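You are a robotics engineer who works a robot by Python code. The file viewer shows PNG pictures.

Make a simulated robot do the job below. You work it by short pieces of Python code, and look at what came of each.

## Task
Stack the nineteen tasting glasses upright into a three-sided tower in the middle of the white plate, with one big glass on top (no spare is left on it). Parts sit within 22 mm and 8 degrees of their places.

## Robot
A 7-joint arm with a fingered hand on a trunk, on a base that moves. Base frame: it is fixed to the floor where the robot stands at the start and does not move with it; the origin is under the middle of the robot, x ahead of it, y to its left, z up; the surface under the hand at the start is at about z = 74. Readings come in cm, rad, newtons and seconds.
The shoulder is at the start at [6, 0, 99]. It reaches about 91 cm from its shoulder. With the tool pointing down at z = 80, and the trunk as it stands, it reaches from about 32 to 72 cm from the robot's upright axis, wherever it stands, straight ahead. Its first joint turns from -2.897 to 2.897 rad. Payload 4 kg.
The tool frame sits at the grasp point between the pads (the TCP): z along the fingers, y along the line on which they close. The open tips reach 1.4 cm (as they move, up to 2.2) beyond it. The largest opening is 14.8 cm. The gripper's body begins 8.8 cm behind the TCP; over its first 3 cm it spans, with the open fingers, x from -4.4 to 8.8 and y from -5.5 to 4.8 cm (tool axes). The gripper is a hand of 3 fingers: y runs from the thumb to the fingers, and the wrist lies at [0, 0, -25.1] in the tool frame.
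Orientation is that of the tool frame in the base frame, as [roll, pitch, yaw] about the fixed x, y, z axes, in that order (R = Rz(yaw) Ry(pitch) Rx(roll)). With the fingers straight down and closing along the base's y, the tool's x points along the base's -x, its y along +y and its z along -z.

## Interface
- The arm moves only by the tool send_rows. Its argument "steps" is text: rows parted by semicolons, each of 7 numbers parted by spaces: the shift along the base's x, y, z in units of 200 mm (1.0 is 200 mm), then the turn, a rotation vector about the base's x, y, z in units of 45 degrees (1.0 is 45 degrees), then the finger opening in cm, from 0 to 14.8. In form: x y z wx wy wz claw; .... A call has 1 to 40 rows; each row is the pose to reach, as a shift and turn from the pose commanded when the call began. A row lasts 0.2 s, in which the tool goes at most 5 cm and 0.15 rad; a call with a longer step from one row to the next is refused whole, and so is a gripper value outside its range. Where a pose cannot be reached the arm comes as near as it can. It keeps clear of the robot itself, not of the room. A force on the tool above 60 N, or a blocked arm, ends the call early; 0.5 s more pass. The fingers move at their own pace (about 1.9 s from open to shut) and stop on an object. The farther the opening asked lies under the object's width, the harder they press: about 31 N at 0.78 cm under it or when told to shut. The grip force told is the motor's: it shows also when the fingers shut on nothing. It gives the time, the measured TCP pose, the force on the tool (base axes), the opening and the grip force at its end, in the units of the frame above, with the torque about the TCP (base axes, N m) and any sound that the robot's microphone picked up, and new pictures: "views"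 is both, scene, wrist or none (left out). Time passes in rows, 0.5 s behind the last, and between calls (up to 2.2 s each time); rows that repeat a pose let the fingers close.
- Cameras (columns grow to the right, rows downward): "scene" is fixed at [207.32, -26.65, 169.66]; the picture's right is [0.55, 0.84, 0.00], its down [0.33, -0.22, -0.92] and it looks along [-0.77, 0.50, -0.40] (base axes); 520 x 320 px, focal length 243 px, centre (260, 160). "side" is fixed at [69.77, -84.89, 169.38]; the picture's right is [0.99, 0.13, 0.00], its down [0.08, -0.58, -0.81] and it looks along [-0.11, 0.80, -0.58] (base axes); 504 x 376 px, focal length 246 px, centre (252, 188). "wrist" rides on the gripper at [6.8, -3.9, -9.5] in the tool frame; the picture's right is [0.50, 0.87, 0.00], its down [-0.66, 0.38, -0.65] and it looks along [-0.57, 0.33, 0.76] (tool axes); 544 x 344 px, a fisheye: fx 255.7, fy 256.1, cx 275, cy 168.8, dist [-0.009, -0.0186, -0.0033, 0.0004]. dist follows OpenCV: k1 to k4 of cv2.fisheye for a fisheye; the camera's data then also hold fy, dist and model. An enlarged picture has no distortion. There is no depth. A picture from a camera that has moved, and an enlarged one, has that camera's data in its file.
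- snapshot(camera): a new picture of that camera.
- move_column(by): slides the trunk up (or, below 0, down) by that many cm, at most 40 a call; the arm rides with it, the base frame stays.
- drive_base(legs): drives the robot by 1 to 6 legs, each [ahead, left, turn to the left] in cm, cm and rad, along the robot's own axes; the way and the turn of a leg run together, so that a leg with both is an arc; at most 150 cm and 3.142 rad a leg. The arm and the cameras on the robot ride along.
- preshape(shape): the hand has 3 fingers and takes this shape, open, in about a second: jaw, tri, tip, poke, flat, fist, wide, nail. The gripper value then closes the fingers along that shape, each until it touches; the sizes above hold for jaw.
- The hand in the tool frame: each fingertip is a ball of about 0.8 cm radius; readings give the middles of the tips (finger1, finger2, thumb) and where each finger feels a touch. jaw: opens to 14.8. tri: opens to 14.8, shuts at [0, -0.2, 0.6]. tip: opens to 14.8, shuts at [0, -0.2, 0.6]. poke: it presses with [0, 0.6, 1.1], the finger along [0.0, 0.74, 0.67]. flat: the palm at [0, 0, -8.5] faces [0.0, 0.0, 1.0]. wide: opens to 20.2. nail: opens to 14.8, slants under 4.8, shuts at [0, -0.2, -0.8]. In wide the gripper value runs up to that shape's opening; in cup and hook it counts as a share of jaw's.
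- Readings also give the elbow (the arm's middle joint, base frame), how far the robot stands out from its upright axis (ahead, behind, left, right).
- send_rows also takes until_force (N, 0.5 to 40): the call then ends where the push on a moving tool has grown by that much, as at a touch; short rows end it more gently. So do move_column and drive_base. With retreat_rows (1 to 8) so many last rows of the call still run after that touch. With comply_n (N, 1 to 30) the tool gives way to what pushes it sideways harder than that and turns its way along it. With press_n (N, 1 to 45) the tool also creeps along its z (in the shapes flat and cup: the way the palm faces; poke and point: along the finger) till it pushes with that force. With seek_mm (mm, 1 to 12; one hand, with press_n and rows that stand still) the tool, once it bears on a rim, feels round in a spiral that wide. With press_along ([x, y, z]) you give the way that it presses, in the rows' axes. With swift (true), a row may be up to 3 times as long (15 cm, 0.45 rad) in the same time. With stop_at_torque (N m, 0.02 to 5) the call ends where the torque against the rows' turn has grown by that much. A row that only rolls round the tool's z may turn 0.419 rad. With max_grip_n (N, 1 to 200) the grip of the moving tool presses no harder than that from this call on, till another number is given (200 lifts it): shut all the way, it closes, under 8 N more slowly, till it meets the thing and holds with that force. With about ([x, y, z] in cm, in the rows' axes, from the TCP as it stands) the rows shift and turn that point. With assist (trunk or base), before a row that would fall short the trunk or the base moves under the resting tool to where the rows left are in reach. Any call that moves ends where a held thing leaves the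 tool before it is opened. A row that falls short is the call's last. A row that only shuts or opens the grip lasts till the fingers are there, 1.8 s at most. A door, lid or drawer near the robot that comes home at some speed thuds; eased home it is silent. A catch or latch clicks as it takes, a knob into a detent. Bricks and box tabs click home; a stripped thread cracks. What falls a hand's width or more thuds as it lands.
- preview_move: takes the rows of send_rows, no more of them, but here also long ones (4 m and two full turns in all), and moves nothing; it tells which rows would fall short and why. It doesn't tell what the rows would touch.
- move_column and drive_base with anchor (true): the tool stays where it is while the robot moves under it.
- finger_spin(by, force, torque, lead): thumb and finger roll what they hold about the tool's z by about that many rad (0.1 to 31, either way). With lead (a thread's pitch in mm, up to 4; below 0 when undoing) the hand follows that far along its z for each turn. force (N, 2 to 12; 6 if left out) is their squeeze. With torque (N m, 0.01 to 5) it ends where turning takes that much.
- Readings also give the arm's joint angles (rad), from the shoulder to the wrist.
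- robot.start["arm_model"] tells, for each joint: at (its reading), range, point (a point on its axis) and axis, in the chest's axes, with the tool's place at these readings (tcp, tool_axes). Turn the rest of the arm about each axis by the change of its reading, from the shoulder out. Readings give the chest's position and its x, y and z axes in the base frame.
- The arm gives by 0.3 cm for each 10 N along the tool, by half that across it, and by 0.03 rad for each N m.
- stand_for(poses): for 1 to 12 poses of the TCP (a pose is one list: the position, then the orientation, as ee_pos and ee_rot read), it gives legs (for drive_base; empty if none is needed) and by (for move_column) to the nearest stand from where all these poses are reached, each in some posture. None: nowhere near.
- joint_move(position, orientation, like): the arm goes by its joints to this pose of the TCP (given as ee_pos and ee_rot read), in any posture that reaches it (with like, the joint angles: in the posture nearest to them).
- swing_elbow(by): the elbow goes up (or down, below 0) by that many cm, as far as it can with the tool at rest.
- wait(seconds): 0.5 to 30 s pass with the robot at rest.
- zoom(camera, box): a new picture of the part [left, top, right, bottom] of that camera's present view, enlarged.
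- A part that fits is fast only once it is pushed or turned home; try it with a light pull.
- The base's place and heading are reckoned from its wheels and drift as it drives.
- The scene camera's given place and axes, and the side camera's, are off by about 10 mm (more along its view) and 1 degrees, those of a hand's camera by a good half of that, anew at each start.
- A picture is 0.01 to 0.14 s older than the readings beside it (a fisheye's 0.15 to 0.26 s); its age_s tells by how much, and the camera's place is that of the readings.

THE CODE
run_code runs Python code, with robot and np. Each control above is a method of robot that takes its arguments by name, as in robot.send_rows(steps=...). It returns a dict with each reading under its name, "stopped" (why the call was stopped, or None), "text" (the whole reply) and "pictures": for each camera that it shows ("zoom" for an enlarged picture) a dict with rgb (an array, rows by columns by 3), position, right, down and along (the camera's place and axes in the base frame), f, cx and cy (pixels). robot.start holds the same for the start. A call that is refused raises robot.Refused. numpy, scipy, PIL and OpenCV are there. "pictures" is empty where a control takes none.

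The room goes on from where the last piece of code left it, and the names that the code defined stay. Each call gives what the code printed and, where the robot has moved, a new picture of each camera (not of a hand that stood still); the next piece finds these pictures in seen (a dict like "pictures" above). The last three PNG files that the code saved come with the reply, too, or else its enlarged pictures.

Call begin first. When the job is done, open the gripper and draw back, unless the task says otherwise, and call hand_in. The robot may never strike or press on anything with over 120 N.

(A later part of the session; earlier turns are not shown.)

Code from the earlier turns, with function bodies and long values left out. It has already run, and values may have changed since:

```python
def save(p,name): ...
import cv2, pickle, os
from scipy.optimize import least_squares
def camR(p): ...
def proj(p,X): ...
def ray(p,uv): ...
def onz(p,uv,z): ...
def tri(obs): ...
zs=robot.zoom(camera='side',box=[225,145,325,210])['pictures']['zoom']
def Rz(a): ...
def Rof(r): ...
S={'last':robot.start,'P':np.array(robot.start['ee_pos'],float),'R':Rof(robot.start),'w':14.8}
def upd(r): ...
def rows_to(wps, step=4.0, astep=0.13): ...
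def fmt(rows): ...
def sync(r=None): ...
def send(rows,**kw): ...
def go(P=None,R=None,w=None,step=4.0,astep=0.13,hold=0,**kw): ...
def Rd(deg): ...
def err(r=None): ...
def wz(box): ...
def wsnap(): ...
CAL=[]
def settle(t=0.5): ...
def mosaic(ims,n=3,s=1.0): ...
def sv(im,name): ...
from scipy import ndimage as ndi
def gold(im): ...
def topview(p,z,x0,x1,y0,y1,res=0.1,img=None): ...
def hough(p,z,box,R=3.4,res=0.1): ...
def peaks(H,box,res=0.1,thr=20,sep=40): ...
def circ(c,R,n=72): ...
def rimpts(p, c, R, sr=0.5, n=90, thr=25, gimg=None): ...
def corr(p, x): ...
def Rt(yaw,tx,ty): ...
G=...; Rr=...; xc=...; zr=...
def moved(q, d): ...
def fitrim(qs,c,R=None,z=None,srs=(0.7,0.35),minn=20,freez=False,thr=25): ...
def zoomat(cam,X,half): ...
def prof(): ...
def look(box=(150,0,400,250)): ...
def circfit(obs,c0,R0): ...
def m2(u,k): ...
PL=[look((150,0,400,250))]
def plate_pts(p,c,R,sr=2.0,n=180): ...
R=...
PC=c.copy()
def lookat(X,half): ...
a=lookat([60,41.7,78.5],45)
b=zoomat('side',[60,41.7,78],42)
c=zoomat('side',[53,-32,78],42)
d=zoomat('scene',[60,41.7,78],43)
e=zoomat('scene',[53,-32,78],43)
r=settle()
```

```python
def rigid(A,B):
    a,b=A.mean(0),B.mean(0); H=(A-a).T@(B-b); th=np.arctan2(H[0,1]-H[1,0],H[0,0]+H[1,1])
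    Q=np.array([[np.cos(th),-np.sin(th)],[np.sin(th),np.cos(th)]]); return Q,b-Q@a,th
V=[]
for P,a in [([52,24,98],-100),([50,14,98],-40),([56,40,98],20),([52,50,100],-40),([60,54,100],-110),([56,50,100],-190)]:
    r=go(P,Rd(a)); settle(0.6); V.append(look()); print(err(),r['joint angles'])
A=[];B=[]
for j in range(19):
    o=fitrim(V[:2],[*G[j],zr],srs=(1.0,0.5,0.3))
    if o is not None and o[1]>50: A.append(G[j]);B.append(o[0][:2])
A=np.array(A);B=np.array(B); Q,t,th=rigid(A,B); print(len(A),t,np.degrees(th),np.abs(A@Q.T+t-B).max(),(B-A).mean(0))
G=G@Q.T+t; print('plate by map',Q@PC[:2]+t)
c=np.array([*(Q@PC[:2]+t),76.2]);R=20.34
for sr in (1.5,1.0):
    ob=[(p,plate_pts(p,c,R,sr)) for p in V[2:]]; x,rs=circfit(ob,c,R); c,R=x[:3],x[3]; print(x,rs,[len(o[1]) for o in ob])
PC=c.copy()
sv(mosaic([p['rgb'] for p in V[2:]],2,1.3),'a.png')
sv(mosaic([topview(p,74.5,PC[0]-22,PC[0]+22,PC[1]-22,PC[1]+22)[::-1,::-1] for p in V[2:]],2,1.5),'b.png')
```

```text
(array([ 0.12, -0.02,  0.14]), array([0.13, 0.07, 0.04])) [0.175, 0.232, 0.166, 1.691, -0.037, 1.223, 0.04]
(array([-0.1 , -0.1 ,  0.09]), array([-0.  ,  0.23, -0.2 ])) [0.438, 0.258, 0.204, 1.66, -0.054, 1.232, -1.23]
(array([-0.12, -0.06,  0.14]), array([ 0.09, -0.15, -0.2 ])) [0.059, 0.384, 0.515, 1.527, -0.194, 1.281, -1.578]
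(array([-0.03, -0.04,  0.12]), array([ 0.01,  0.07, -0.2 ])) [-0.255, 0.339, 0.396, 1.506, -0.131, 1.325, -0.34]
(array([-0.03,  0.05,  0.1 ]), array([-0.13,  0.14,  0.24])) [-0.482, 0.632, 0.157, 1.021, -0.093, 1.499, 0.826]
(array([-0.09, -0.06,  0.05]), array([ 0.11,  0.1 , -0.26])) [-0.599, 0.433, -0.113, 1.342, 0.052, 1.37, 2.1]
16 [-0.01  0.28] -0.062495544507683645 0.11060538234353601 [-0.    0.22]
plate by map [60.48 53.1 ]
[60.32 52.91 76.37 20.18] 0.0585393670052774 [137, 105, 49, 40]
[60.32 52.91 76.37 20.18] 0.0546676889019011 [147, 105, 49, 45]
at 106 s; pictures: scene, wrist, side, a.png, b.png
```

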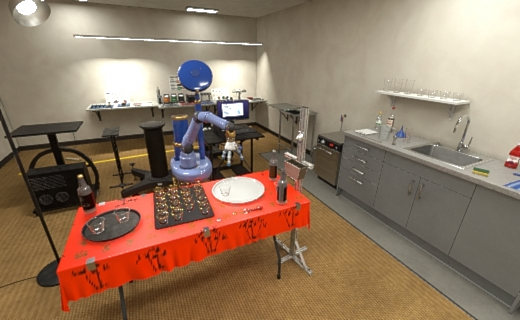

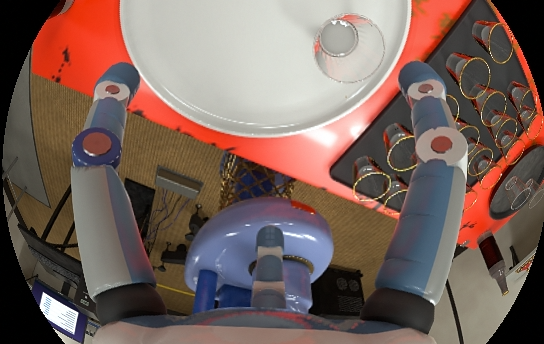

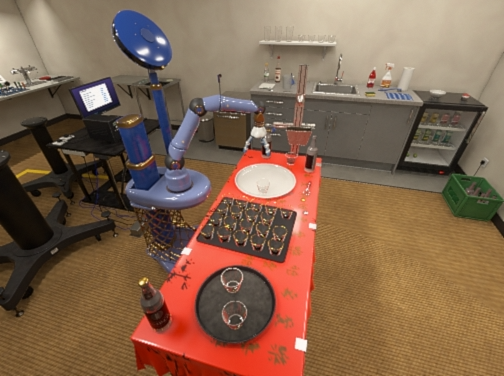

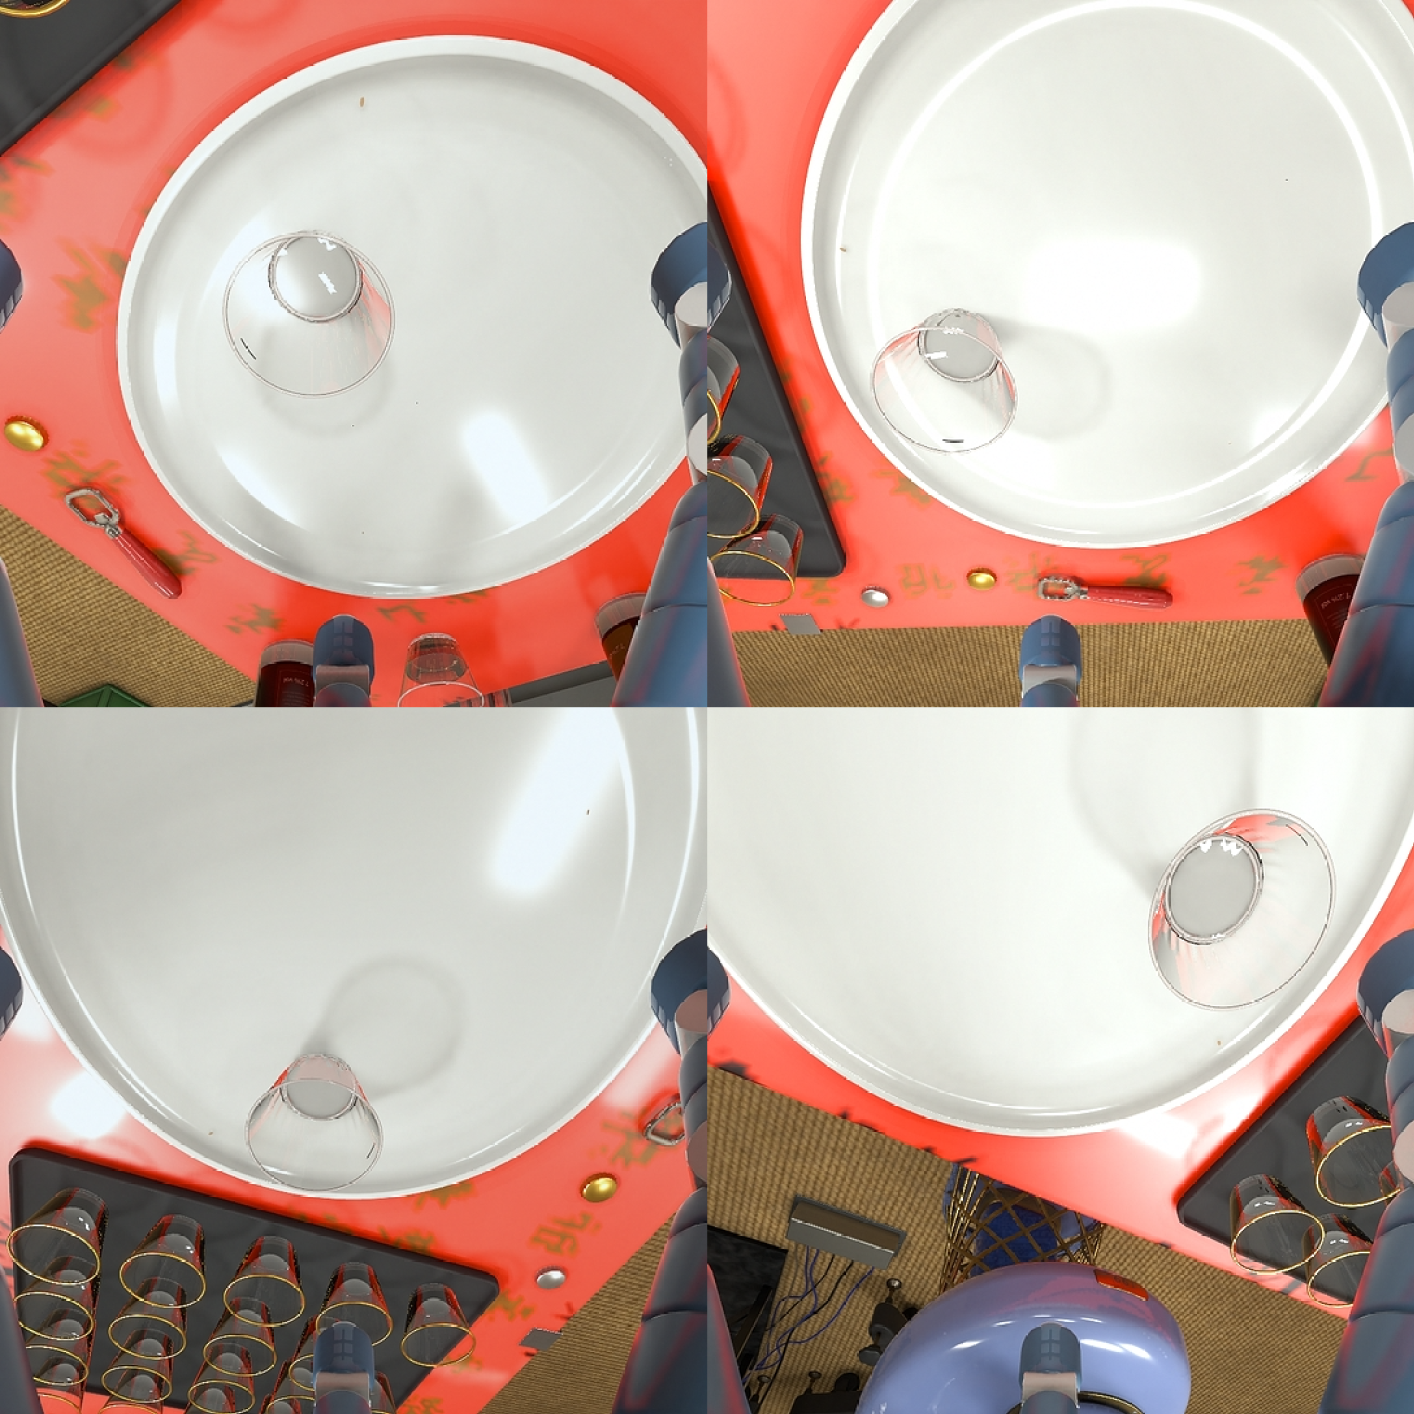

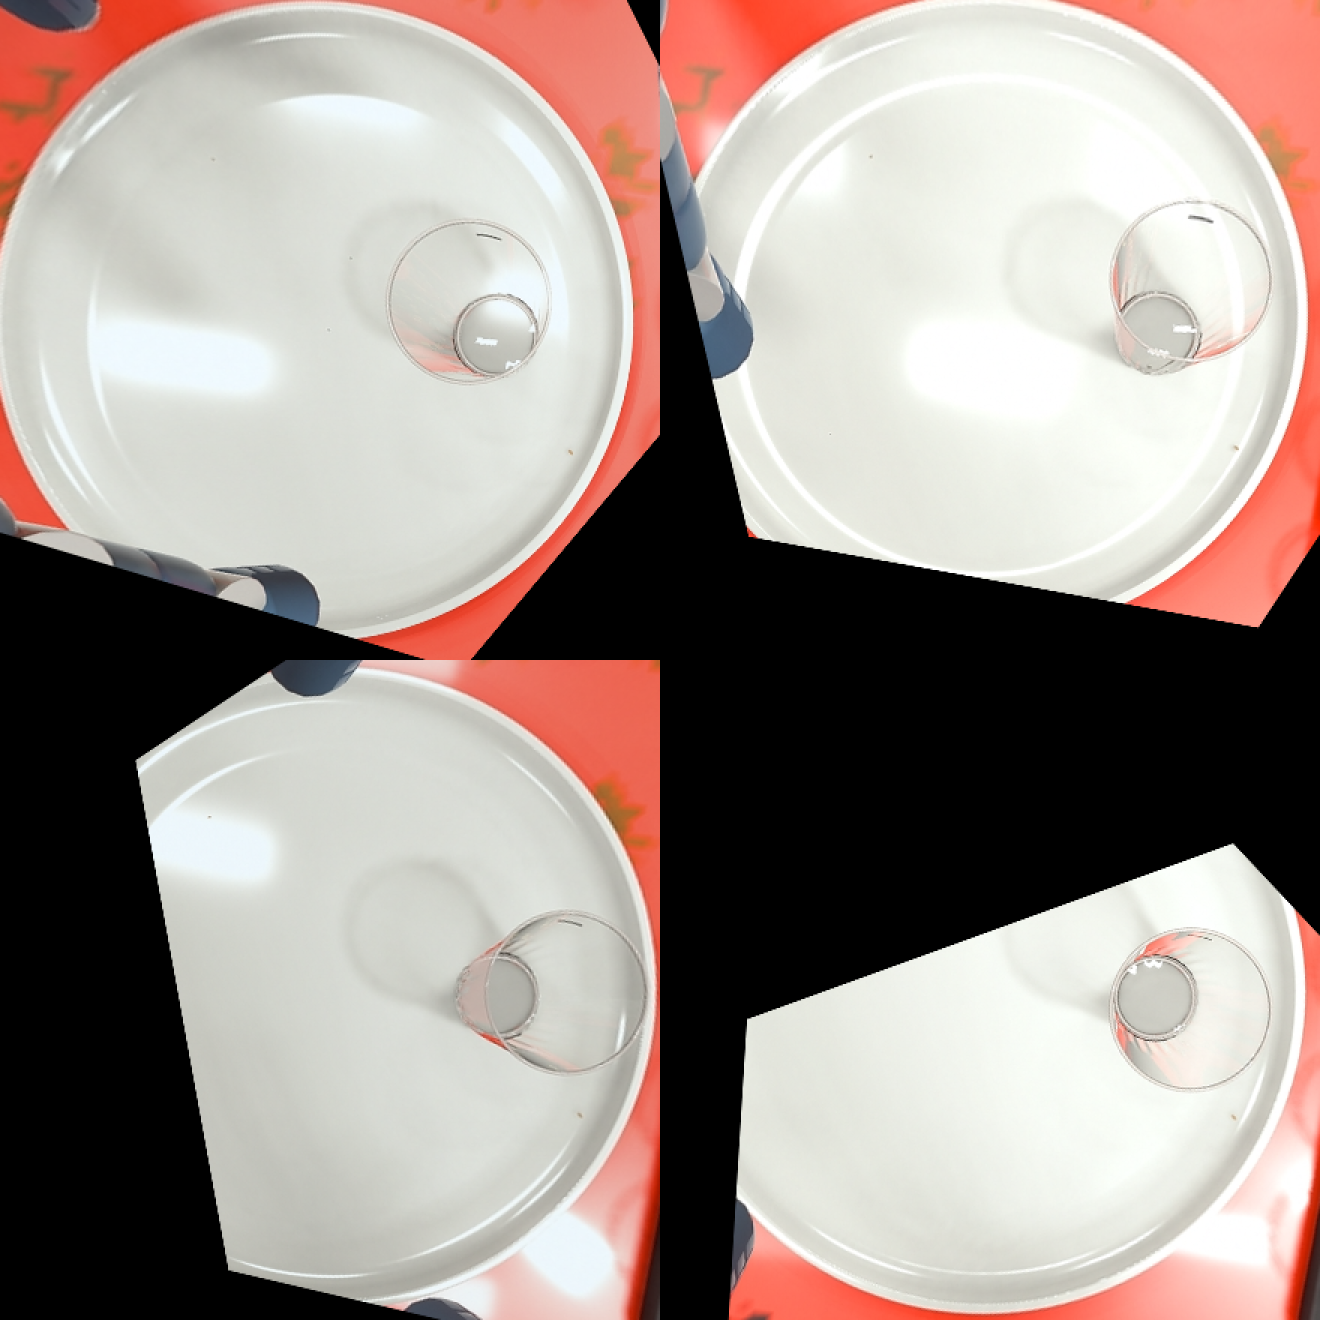

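```python
def m4(u,k): return (np.array(u,float)-[707*(k%2),707*(k//2)]+0.5)/1.3-0.5
pts=[[(223,310),(393,315),(308,231),(308,395)],[(872,388),(1018,395),(945,327),(948,451)],[(246,1132),(382,1138),(315,1079),(315,1190)],[(1265,809),(1334,885),(1222,1008),(1149,930)]]
x,rs=circfit([(V[2+k],m4(pts[k],k)) for k in range(4)],[60,41.8,81],4.4); print(x,rs)
BG=x[:3].copy(); BR=x[3]
print('speck',tri([(V[2],m4((363,532),0)),(V[3],m4((1229,444),1)),(V[4],m4((588,812),2))]))
print('speck near rim',tri([(V[2],m4((362,102),0)),(V[3],m4((844,249),1)),(V[4],m4((211,1133),2)),(V[5],m4((1219,1043),3))]))
go([58,45,100],Rd(-100)); go([BG[0],BG[1],87],Rd(-60),11.0); r=settle(0.6); print(r['text'])
p=look((130,0,420,290)); 
def draw(p,cs,col=(0,255,0)):
    im=p['rgb'].copy()
    for c,R in cs:
        if (np.array(c)-p['position'])@camR(p)[2]<2: continue
        for u in proj(p,circ(c,R,48)):
            if abs(u).max()<3000: cv2.circle(im,(int(round(u[0])),int(round(u[1]))),1,col,-1)
    return im
sv(draw(p,[(BG,BR)]),'a.png')
```

```text
[59.86 41.78 81.17  4.38] 0.046609976177761414
speck [71.86 60.82 74.4 ]
speck near rim [52.12 36.88 75.41]
time: 111.8
ee_pos: [59.78, 41.81, 86.99]
ee_rot: [-3.141, 0.004, 2.095]
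force: [-0.8, 0.3, 0.1]
mean force: [0.13, -0.01, -0.07]
wrist_torque: [-0.02, -0.02, 0.01]
width: 10.48
gripper_force: 0.0
shape: jaw
fingertips: [[5.36, 3.13, 0.59], [-5.52, 3.1, 0.54], [0.0, -6.27, 0.56]]
joint angles: [-0.155, 0.588, 0.276, 1.525, -0.178, 1.051, -0.183]
elbow: [31.47, 32.54, 125.11]
trunk travel left (down, up): [-42.5, 16.5]
robot x, y, heading: [3.65, 32.13, -0.138]
stands out: [62.0, 29.4, 32.4, 28.1]
chest position: [3.76, 32.18, 98.83]
chest axes: [[0.9906, -0.1368, -0.0001], [0.1368, 0.9906, -0.0001], [0.0001, 0.0001, 1.0]]
at 112 s; pictures: scene, wrist, side, a.png
```

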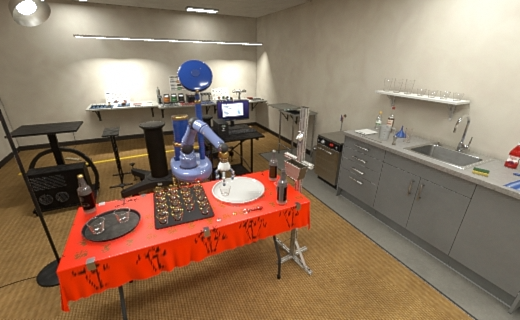

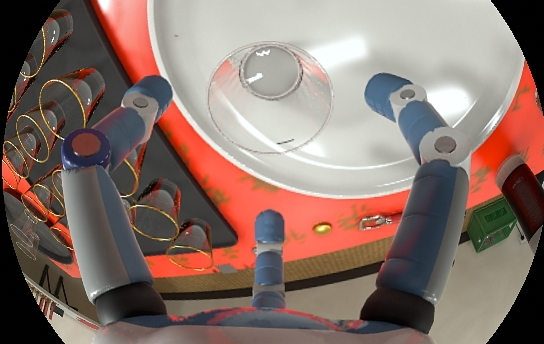

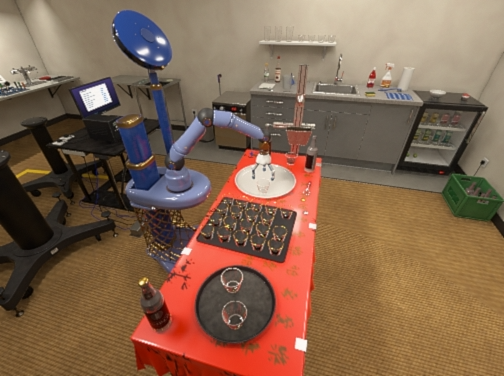

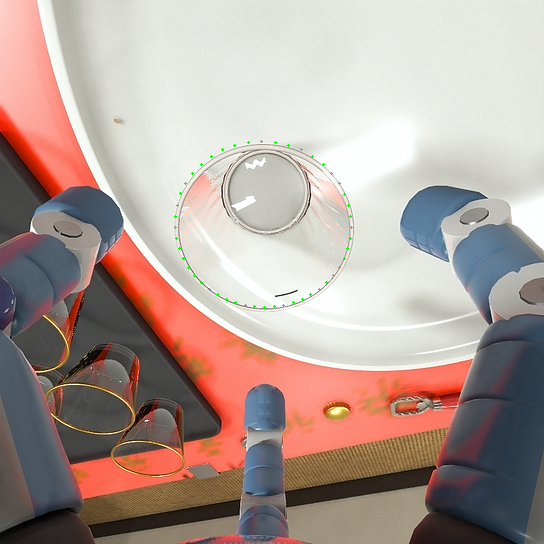

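```python
r=go([BG[0]+0.1,BG[1],80.5],None,None,step=1.0,until_force=3); r=settle(); print(r['ee_pos'],r.get('mean force'))
r=go(None,None,7.5,max_grip_n=6); print(r['text'])
r=settle(); print(r['text'])
p=look((130,20,420,310)); sv(draw(p,[(BG,BR)]),'a.png')
save(zoomat('side',[60,41.7,81],42),'b.png')
```

```text
[59.87, 41.58, 80.71] [-0.09, -0.05, -0.05]
time: 116.9
ee_pos: [59.87, 41.58, 80.71]
ee_rot: [-3.141, 0.004, 2.095]
force: [1.1, -0.6, 0.6]
mean force: [0.08, -0.14, -0.05]
wrist_torque: [0.01, -0.01, 0.0]
width: 7.65
gripper_force: 5.7
shape: jaw
fingertips: [[3.93, 2.26, 0.64], [-4.04, 2.27, 0.59], [-0.05, -4.71, 0.61]]
touch: [[3.52, 1.88, 0.43], [-3.47, 1.96, 0.42], [0.07, -4.19, -0.16]]
joint angles: [-0.168, 0.681, 0.253, 1.581, -0.206, 0.904, -0.166]
elbow: [33.82, 32.7, 122.89]
joints allow a turn about the tool's z of: [4.014, -3.316]
trunk travel left (down, up): [-42.5, 16.5]
robot x, y, heading: [3.65, 32.13, -0.138]
stands out: [61.7, 29.4, 32.4, 28.1]
chest position: [3.76, 32.18, 98.83]
chest axes: [[0.9906, -0.1368, -0.0001], [0.1368, 0.9906, -0.0001], [0.0001, 0.0001, 1.0]]
time: 117.4
ee_pos: [59.87, 41.58, 80.71]
ee_rot: [-3.141, 0.004, 2.095]
force: [0.4, 0.2, -0.6]
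mean force: [0.31, 0.19, 0.37]
wrist_torque: [0.0, -0.01, 0.0]
width: 7.64
gripper_force: 4.4
shape: jaw
fingertips: [[3.93, 2.26, 0.64], [-4.04, 2.27, 0.59], [0.04, -4.55, 0.66]]
touch: [[3.53, 1.91, 0.34], [-3.5, 2.01, 0.43], [0.12, -4.14, -0.15]]
joint angles: [-0.168, 0.681, 0.253, 1.581, -0.206, 0.904, -0.166]
elbow: [33.82, 32.7, 122.89]
trunk travel left (down, up): [-42.5, 16.5]
robot x, y, heading: [3.65, 32.13, -0.138]
stands out: [61.7, 29.4, 32.4, 28.1]
chest position: [3.76, 32.18, 98.83]
chest axes: [[0.9906, -0.1368, -0.0001], [0.1368, 0.9906, -0.0001], [0.0001, 0.0001, 1.0]]
at 117 s; pictures: scene, wrist, side, a.png, b.png
```

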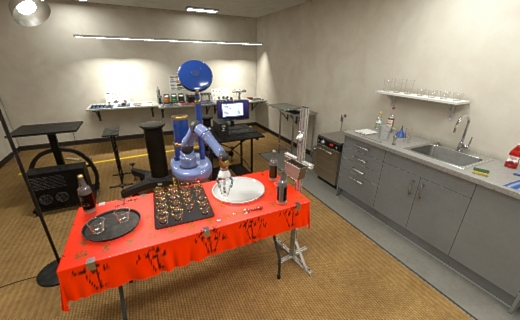

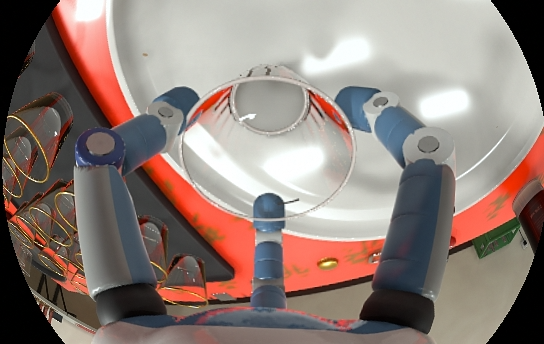

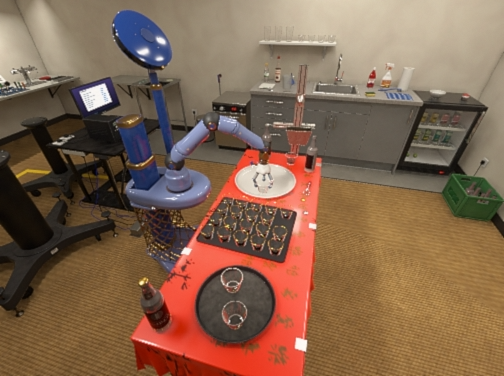

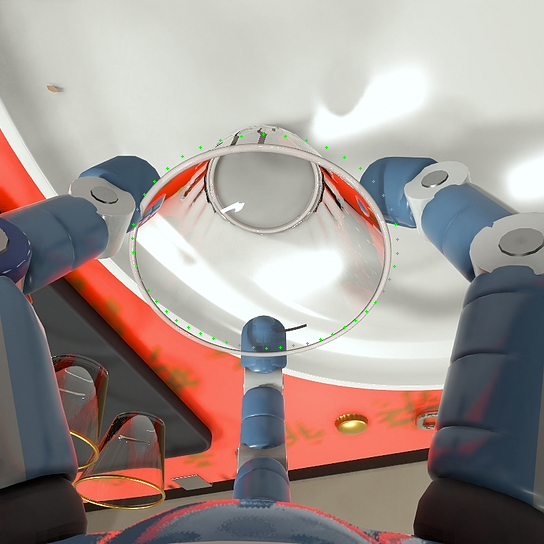

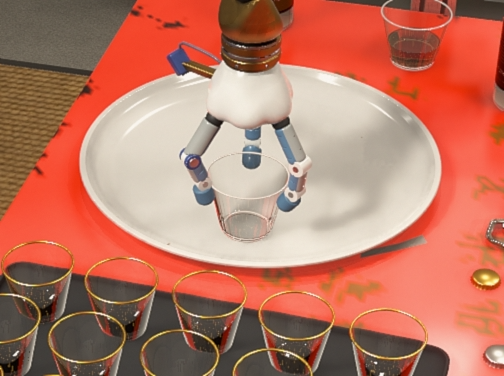

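```python
def intool(p):
    # camera data in the tool frame
    q={k:v for k,v in p.items()}; eR=p['eR']
    q['position']=eR.T@(p['position']-p['ee'])
    for k in ('right','down','along'): q[k]=eR.T@p[k]
    return q
q=intool(p); print(q['position'])
u=np.array([(262,147),(260,354),(131,250),(389,245),(165,172),(360,175),(170,325),(352,322)],float)
for z in (-0.2,-0.4,-0.6,-0.8):
    W=onz(q,u[:4],z); s=least_squares(lambda v:np.linalg.norm(W[:,:2]-v[:2],axis=1)-v[2],[0,0,4.4]); print(z,s.x,s.fun)
r=go(S['P']+[0,0,2],step=0.5); r=settle(1.5); print(r['text'])
r=go(S['P']+[0,0,8],step=2); r=settle(2); print(r['mean force'],r['width'],r['touch'])
p=look((130,20,420,310)); save(p,'a.png')
a=zoomat('side',np.array(r['ee_pos']),42); b=zoomat('scene',np.array(r['ee_pos']),43); sv(mosaic([a['rgb'],b['rgb']],2,1.4),'b.png')
```

```text
[  6.9   -3.52 -10.01]
-0.2 [-0.42  0.26  4.51] [ 0.04  0.03 -0.03 -0.03]
-0.4 [-0.28  0.18  4.42] [ 0.04  0.02 -0.03 -0.03]
-0.6 [-0.13  0.1   4.33] [ 0.04  0.02 -0.03 -0.03]
-0.8 [0.02 0.03 4.23] [ 0.04  0.02 -0.03 -0.03]
time: 120.2
ee_pos: [59.98, 41.71, 82.67]
ee_rot: [-3.141, 0.004, 2.095]
force: [0.5, 0.3, -0.4]
mean force: [0.07, 0.14, -0.1]
wrist_torque: [0.01, 0.0, 0.0]
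width: 7.64
gripper_force: 5.1
shape: jaw
fingertips: [[3.93, 2.26, 0.64], [-4.04, 2.27, 0.59], [-0.02, -4.66, 0.61]]
touch: [[3.48, 1.98, 0.48], [-3.48, 2.04, 0.4], [0.07, -4.25, -0.13]]
joint angles: [-0.164, 0.649, 0.26, 1.567, -0.195, 0.949, -0.173]
elbow: [32.8, 32.52, 123.34]
trunk travel left (down, up): [-42.5, 16.5]
robot x, y, heading: [3.65, 32.13, -0.138]
stands out: [61.7, 29.4, 32.4, 28.1]
chest position: [3.76, 32.18, 98.83]
chest axes: [[0.9906, -0.1368, -0.0001], [0.1368, 0.9906, -0.0001], [0.0001, 0.0001, 1.0]]
[0.07, 0.02, 0.15] 7.57 [[3.53, 1.9, 0.39], [-3.5, 2.02, 0.38], [0.11, -4.14, 0.07]]
at 124 s; pictures: scene, wrist, side, a.png, b.png
```

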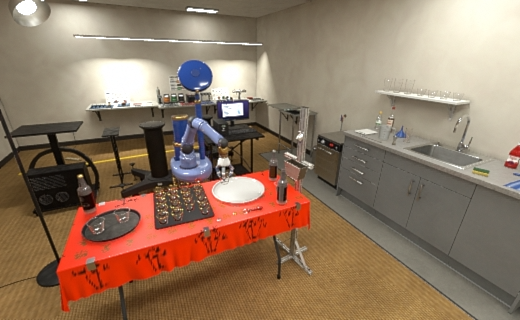

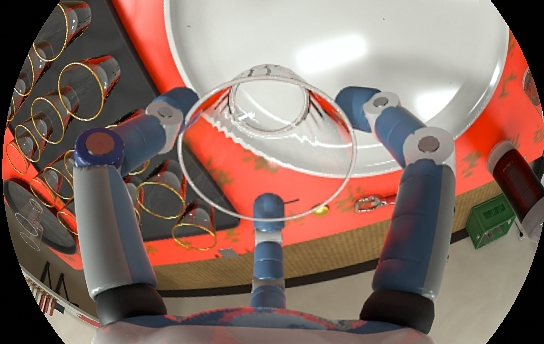

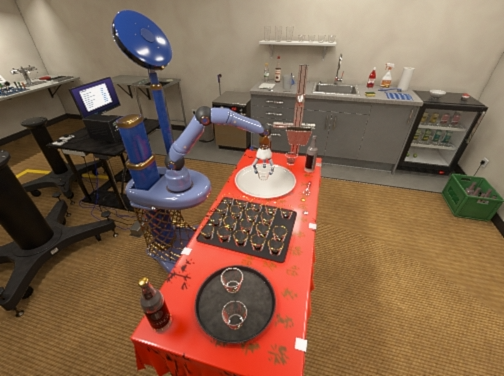

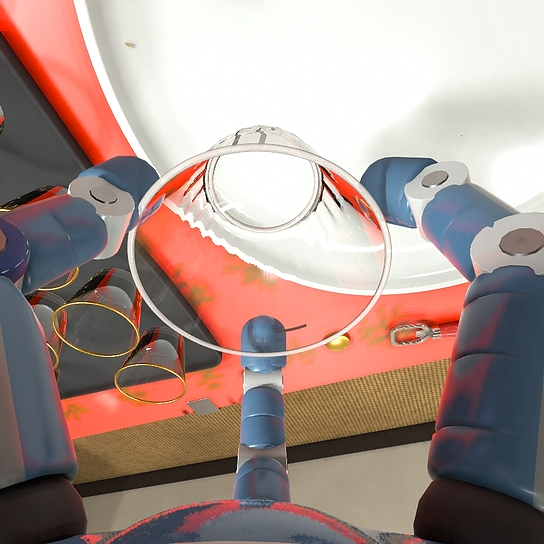

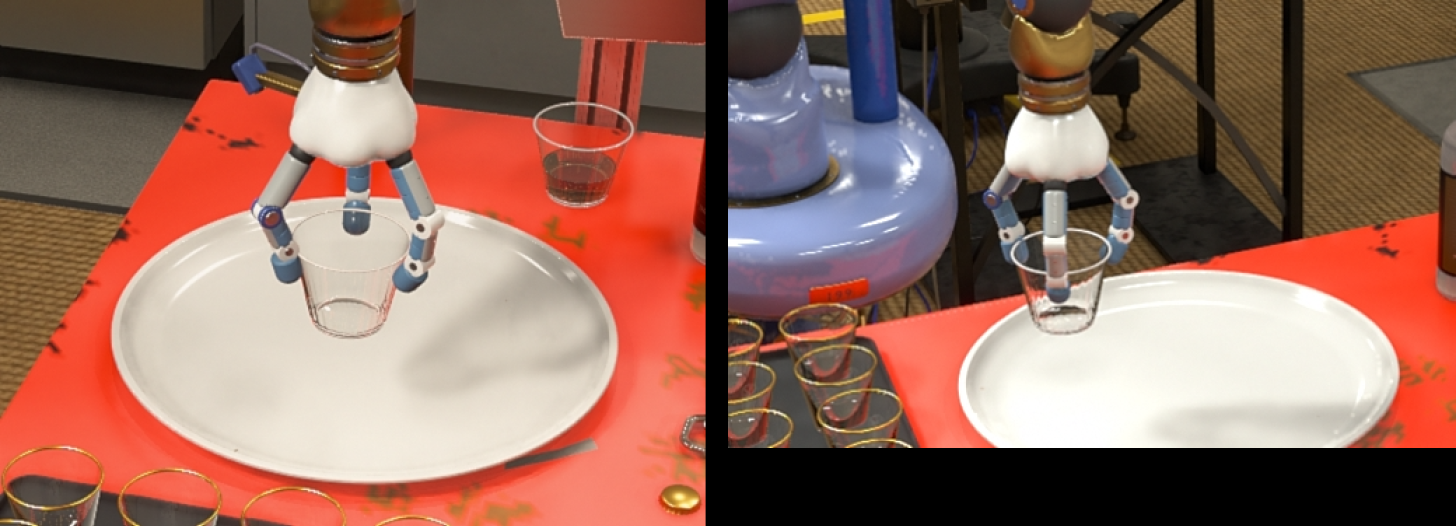

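```python
print('bottles',onz(zs,[(208,83),(427,152),(333,113)],74))
r=go([52,60,92],Rd(-40),step=3); r=go([46,76,88],Rd(-30),step=3); r=settle(); print(r['ee_pos'],r['width'],r['touch'])
p=look((130,20,420,310)); sv(draw(p,[([46,76,74],2.8)]),'a.png')
save(zoomat('side',[50,76,80],42),'b.png')
```

```text
bottles [[57.56 90.71 74.  ]
 [91.14 74.1  74.  ]
 [77.44 83.74 74.  ]]
[45.83, 75.92, 88.06] 7.61 [[3.51, 1.86, 0.55], [-3.54, 2.01, 0.38], [0.16, -4.17, -0.13]]
at 128 s; pictures: scene, wrist, side, a.png, b.png
```

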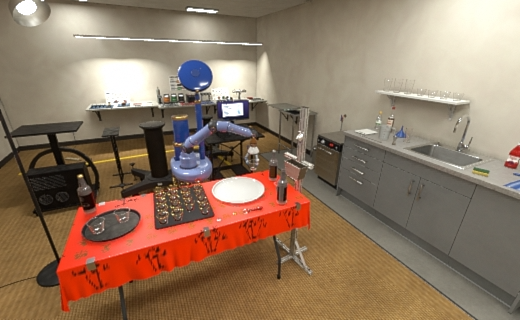

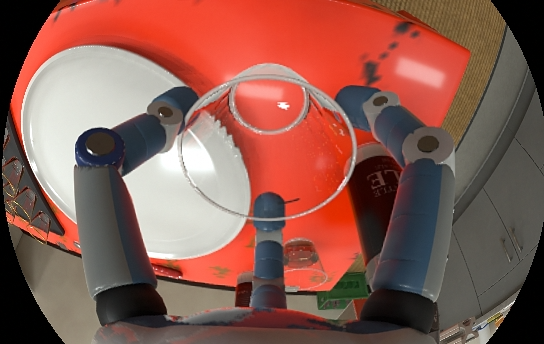

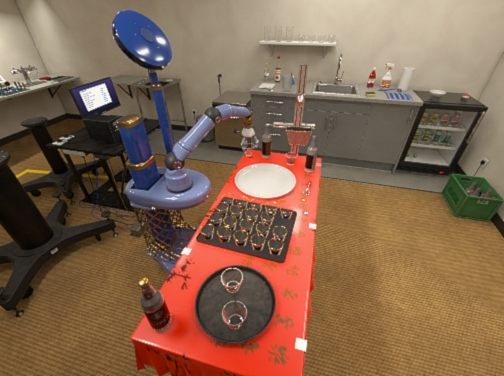

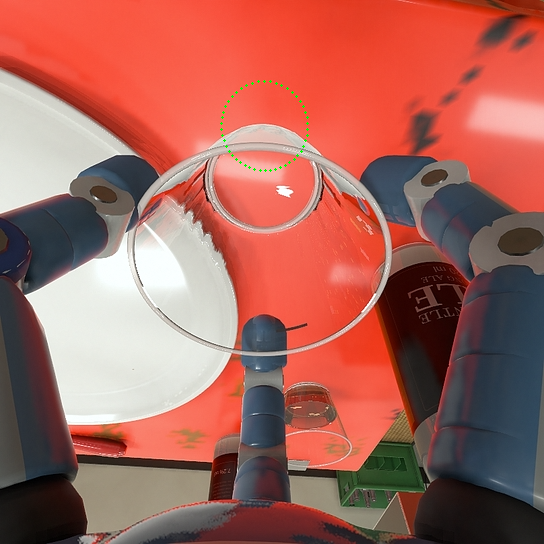

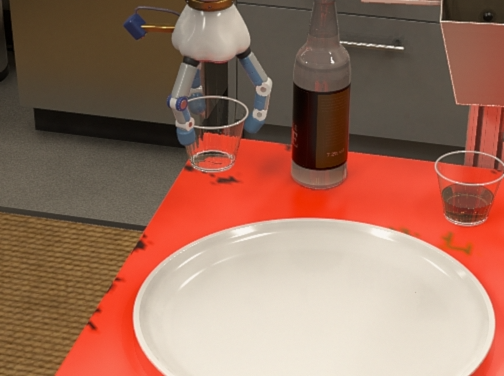

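```python
r=go([46,76,81.0],step=1.5); r=settle(); print(r['ee_pos'],r['mean force'])
for i in range(14):
    r=go(S['P']-[0,0,0.1],hold=4); print(S['P'][2].round(2),r['ee_pos'],r.get('mean force'),r['width'],r['gripper_force'],r.get('touch'))
    if r['mean force'][2]>1.0: break
p=look((130,20,420,310)); save(p,'a.png')
```

```text
[46.01, 75.87, 81.17] [-0.01, -0.34, 0.12]
80.9 [45.95, 75.9, 81.0] [-0.27, -0.3, -0.11] 7.61 4.5 [[3.5, 1.93, 0.53], [-3.48, 2.05, 0.39], [0.03, -4.21, -0.17]]
80.8 [45.92, 75.99, 80.83] [0.05, 0.33, -0.13] 7.61 4.4 [[3.56, 1.98, 0.52], [-3.5, 1.93, 0.42], [0.12, -4.21, -0.13]]
80.7 [45.85, 75.96, 80.82] [0.14, 0.07, -0.19] 7.61 4.8 [[3.51, 1.92, 0.37], [-3.55, 2.01, 0.38], [0.12, -4.22, -0.01]]
80.6 [45.86, 75.98, 80.78] [-0.28, -0.09, -0.31] 7.61 4.5 [[3.51, 1.96, 0.39], [-3.51, 1.89, 0.38], [0.12, -4.25, -0.13]]
80.5 [45.88, 75.93, 80.48] [-0.09, 0.09, 0.0] 7.61 4.7 [[3.52, 1.88, 0.47], [-3.52, 1.93, 0.39], [0.08, -4.17, -0.11]]
80.4 [45.95, 75.85, 80.36] [0.18, 0.0, -0.23] 7.61 4.7 [[3.44, 1.87, 0.45], [-3.52, 2.05, 0.37], [0.11, -4.16, -0.15]]
80.3 [45.99, 75.88, 80.31] [0.16, -0.13, 0.03] 7.61 5.2 [[3.56, 1.94, 0.43], [-3.51, 1.98, 0.4], [0.07, -4.21, -0.14]]
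80.2 [45.99, 75.88, 80.31] [-0.13, 0.41, -0.22] 7.61 5.4 [[3.53, 1.91, 0.32], [-3.5, 1.91, 0.38], [0.06, -4.14, -0.11]]
80.1 [45.92, 75.86, 80.21] [-0.09, 0.04, -0.2] 7.61 4.5 [[3.51, 1.9, 0.4], [-3.58, 1.86, 0.43], [0.07, -4.15, -0.2]]
80.0 [45.98, 76.04, 80.09] [0.26, 0.09, -0.14] 7.61 5.1 [[3.49, 1.89, 0.36], [-3.57, 1.89, 0.37], [0.15, -4.2, -0.17]]
79.9 [46.02, 75.98, 80.0] [0.21, -0.02, -0.16] 7.61 4.8 [[3.54, 1.91, 0.38], [-3.5, 2.07, 0.48], [0.09, -4.18, -0.01]]
79.8 [45.93, 76.05, 79.74] [-0.02, -0.14, 0.35] 7.61 4.3 [[3.55, 1.88, 0.27], [-3.53, 1.94, 0.43], [-0.02, -4.24, -0.1]]
79.7 [45.94, 76.06, 79.72] [0.01, -0.38, 2.49] 7.61 4.7 [[3.51, 1.84, 0.53], [-3.53, 1.96, 0.42], [0.06, -4.18, -0.1]]
at 144 s; pictures: scene, wrist, side, a.png
```

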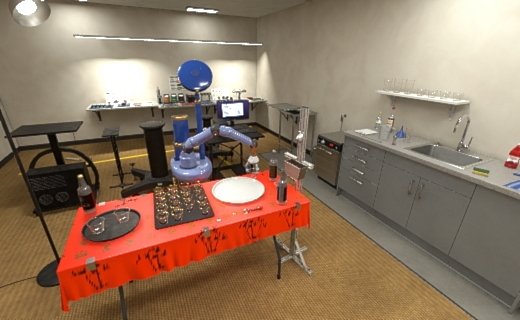

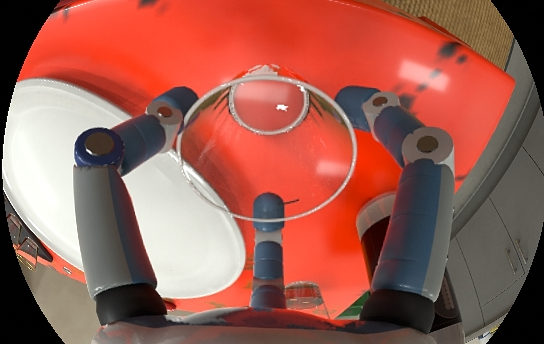

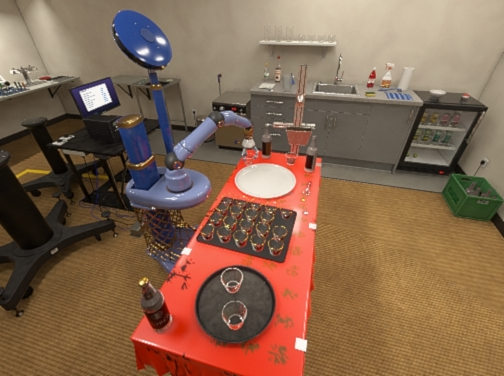

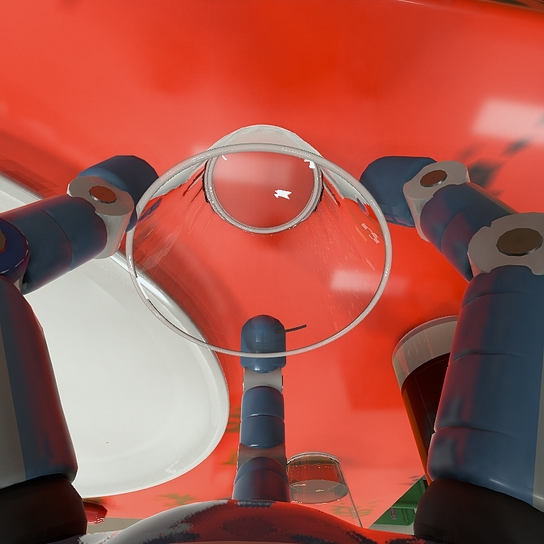

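```python
r=go(S['P']+[0,0,0.05],hold=1)
r=go(None,None,10.5,hold=3); print(r['width'],r['fingertips'],r.get('touch'))
p0=look((130,20,420,310))
r=go(S['P']+[0,0,3],step=0.75); r=go(S['P']+[0,0,8],step=2); settle()
p=look((130,0,420,290)); sv(mosaic([draw(p0,[([45.95,76,80.45],BR)]),draw(p,[([45.95,76,80.45],BR)])],2,1.3),'a.png')
BGP=np.array([45.95,76,80.45])
```

```text
10.36 [[5.18, 3.03, 0.58], [-5.25, 2.97, 0.6], [-0.03, -5.99, 0.61]] None
at 150 s; pictures: scene, wrist, side, a.png
```

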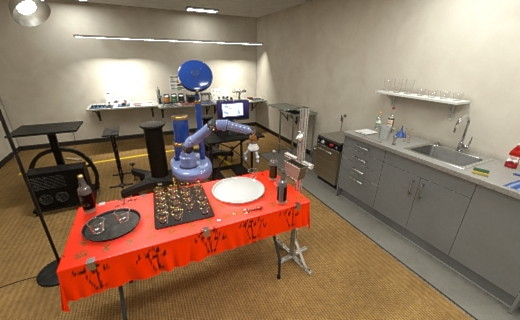

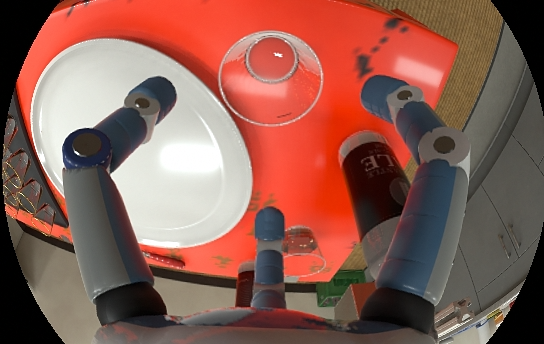

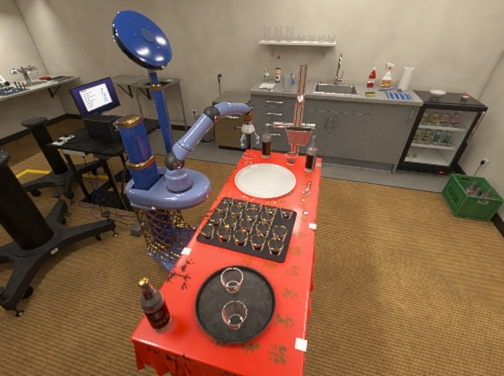

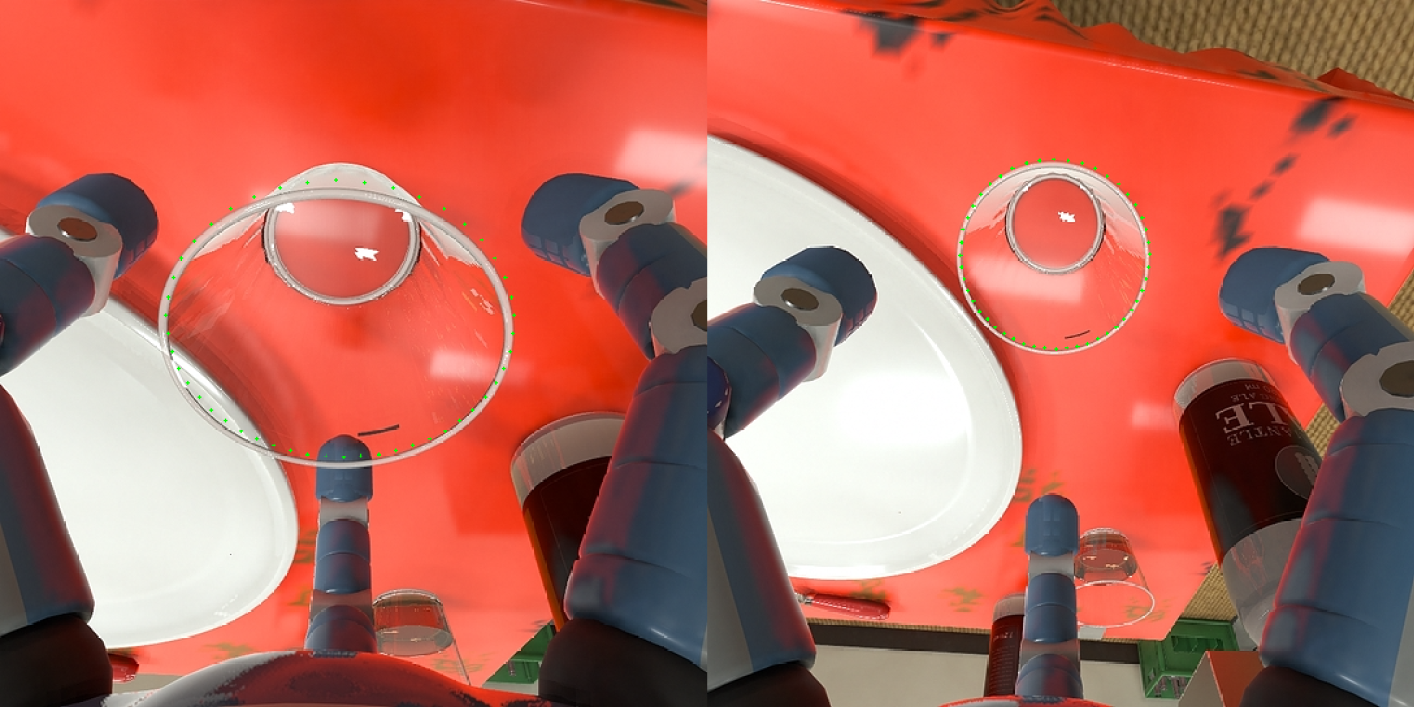

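```python
go([48,50,94],Rd(-40),7.6); go([52,16,92],Rd(-40))
CAL2=[]
for P,a in [([52,16,83.5],-40),([54,14,83.5],30),([52,14,83.5],-20),([54,12,83.5],-100),([52,12,83.5],-160),([50,14,83.5],-220),([52,12,83.5],-190),([52,14,83.5],-130),([50,12,83.5],-70),([50,12,83.5],-10)]:
    r=go(P,Rd(a),step=2); settle(0.7)
    if r['stopped']: break
    CAL2.append(wz([130,0,420,290]))
go(S['P']+[0,0,8],step=2)
sv(mosaic([draw(corr(p,xc),[([*g,zr],Rr) for g in G]) for p in CAL2[:6]],3,0.85),'a.png')
```

```text
at 183 s; pictures: scene, wrist, side, a.png
```

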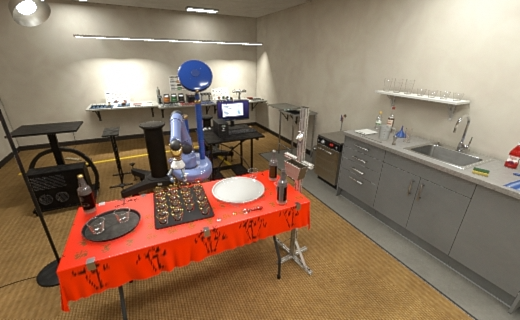

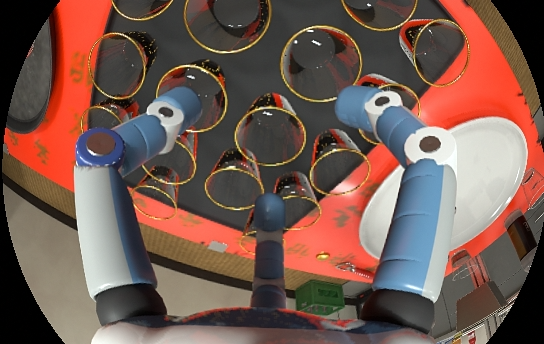

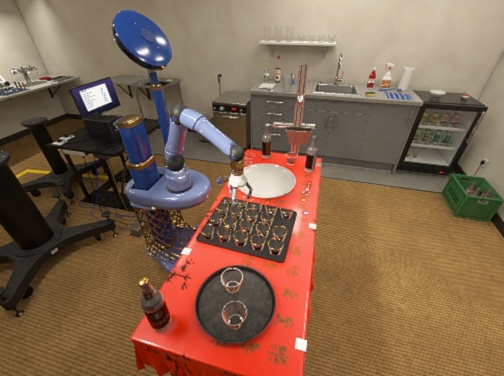

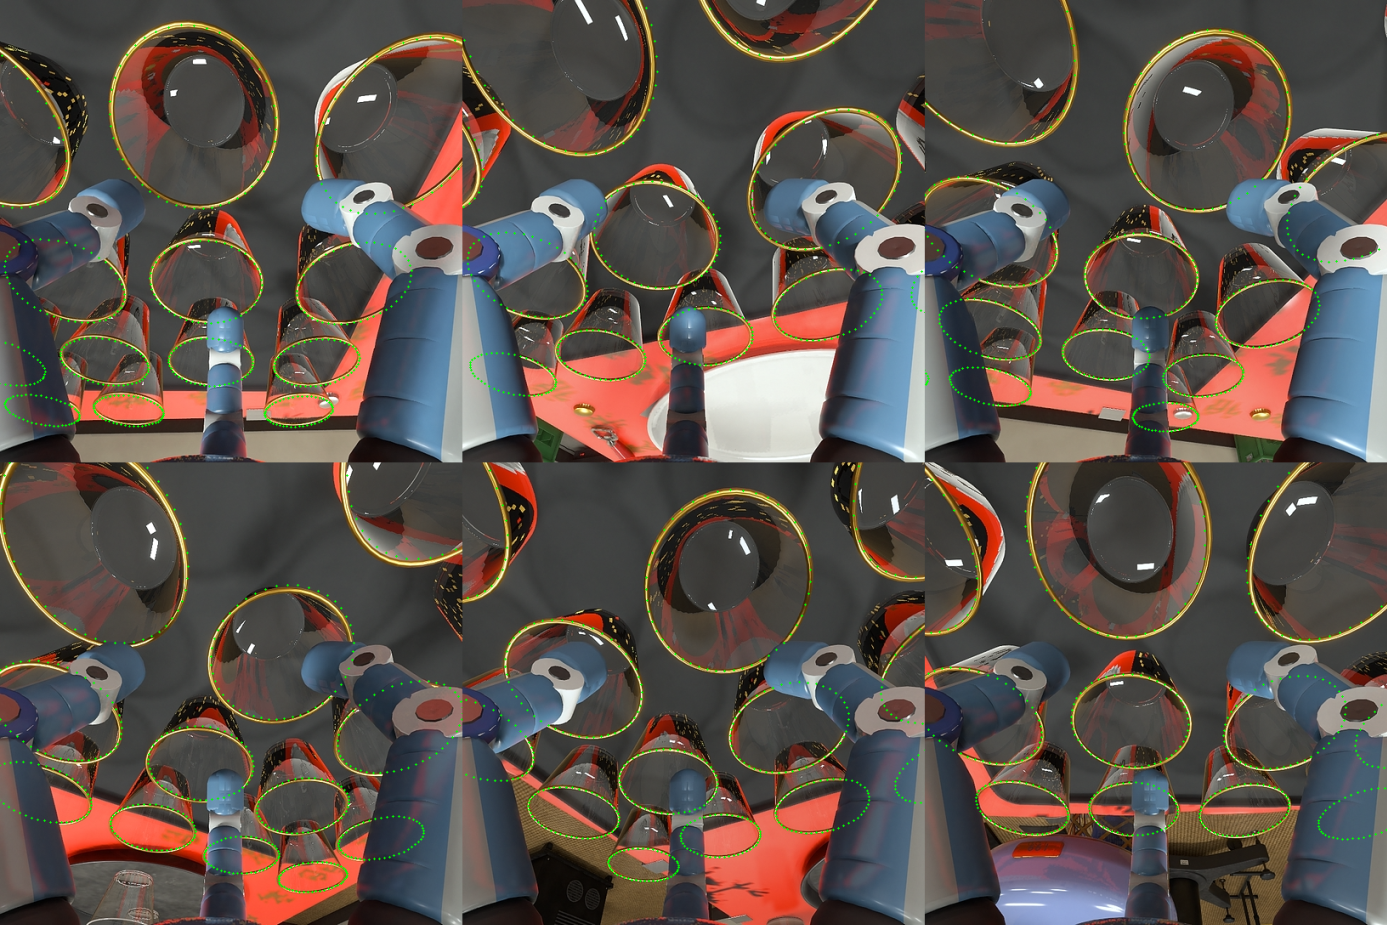

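```python
from scipy.sparse import lil_matrix
Gold_=(G-t)@Q
ALL=[(p,0) for p in CAL]+[(p,1) for p in CAL2]+[(p,1) for p in V[:2]]
obs=[]
for k,(p,st) in enumerate(ALL):
    rimpts(p,[0,0,80],3); q=corr(p,xc); GG=G if st else Gold_; ob=[]
    for j in range(19):
        u=rimpts(q,[*GG[j],zr],Rr,0.45,n=48)
        if len(u)>20: ob.append((j,u))
    obs.append((np.concatenate([np.full(len(u),j) for j,u in ob]),np.concatenate([u for j,u in ob])))
N=len(ALL)
def res2(v):
    x=v[:6]; z,R=v[6:8]; g=v[8:46].reshape(19,2); T=v[46:50]; D=v[50:].reshape(N,6); o=[]
    g0=(g-[52,12])@Rz(T[2])[:2,:2]+[52,12]+T[:2]
    for k,(p,st) in enumerate(ALL):
        q=moved(corr({kk:vv for kk,vv in p.items() if kk not in('rgb','g')},x),D[k]); js,u=obs[k]
        W=onz(q,u,z+(0 if st else T[3])); d=np.linalg.norm(W-q['position'],axis=1)
        e=(np.linalg.norm(W[:,:2]-(g if st else g0)[js],axis=1)-R)*(30/d)**2/0.03
        o.append(np.sign(e)*np.sqrt(np.log1p(e**2)))
    o.append((D/np.array([0.07,0.07,0.07,0.0015,0.0015,0.0015])).ravel())
    o.append([T[3]/0.1])
    return np.concatenate(o)
v0=np.r_[xc,zr,Rr,G.ravel(),0,-0.22,0,0,np.zeros(N*6)]
s=least_squares(res2,v0,x_scale='jac',max_nfev=40)
C=np.linalg.inv(s.jac.T@s.jac); sd=np.sqrt(np.diag(C))
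print(s.x[:3],np.degrees(s.x[3:6]),s.x[6:8].round(3).tolist(),s.x[46:50]); print(sd[:3],np.degrees(sd[3:6]),sd[6:8])
D=s.x[50:].reshape(N,6); print(D[:,:3].std(0),np.degrees(D[:,3:].std(0))); print(np.abs(s.x[8:46].reshape(19,2)-G).max())
```

```text
[ 0.29  0.21 -0.72] [-0.19 -0.23 -0.1 ] [80.144, 3.514] [ 0.05 -0.16 -0.   -0.12]
[0.02 0.02 0.07] [0.02 0.02 0.08] [0.07 0.01]
[0.06 0.08 0.09] [0.06 0.04 0.06]
0.30358704031761796
at 183 s; pictures: none, as the robot has not moved
```

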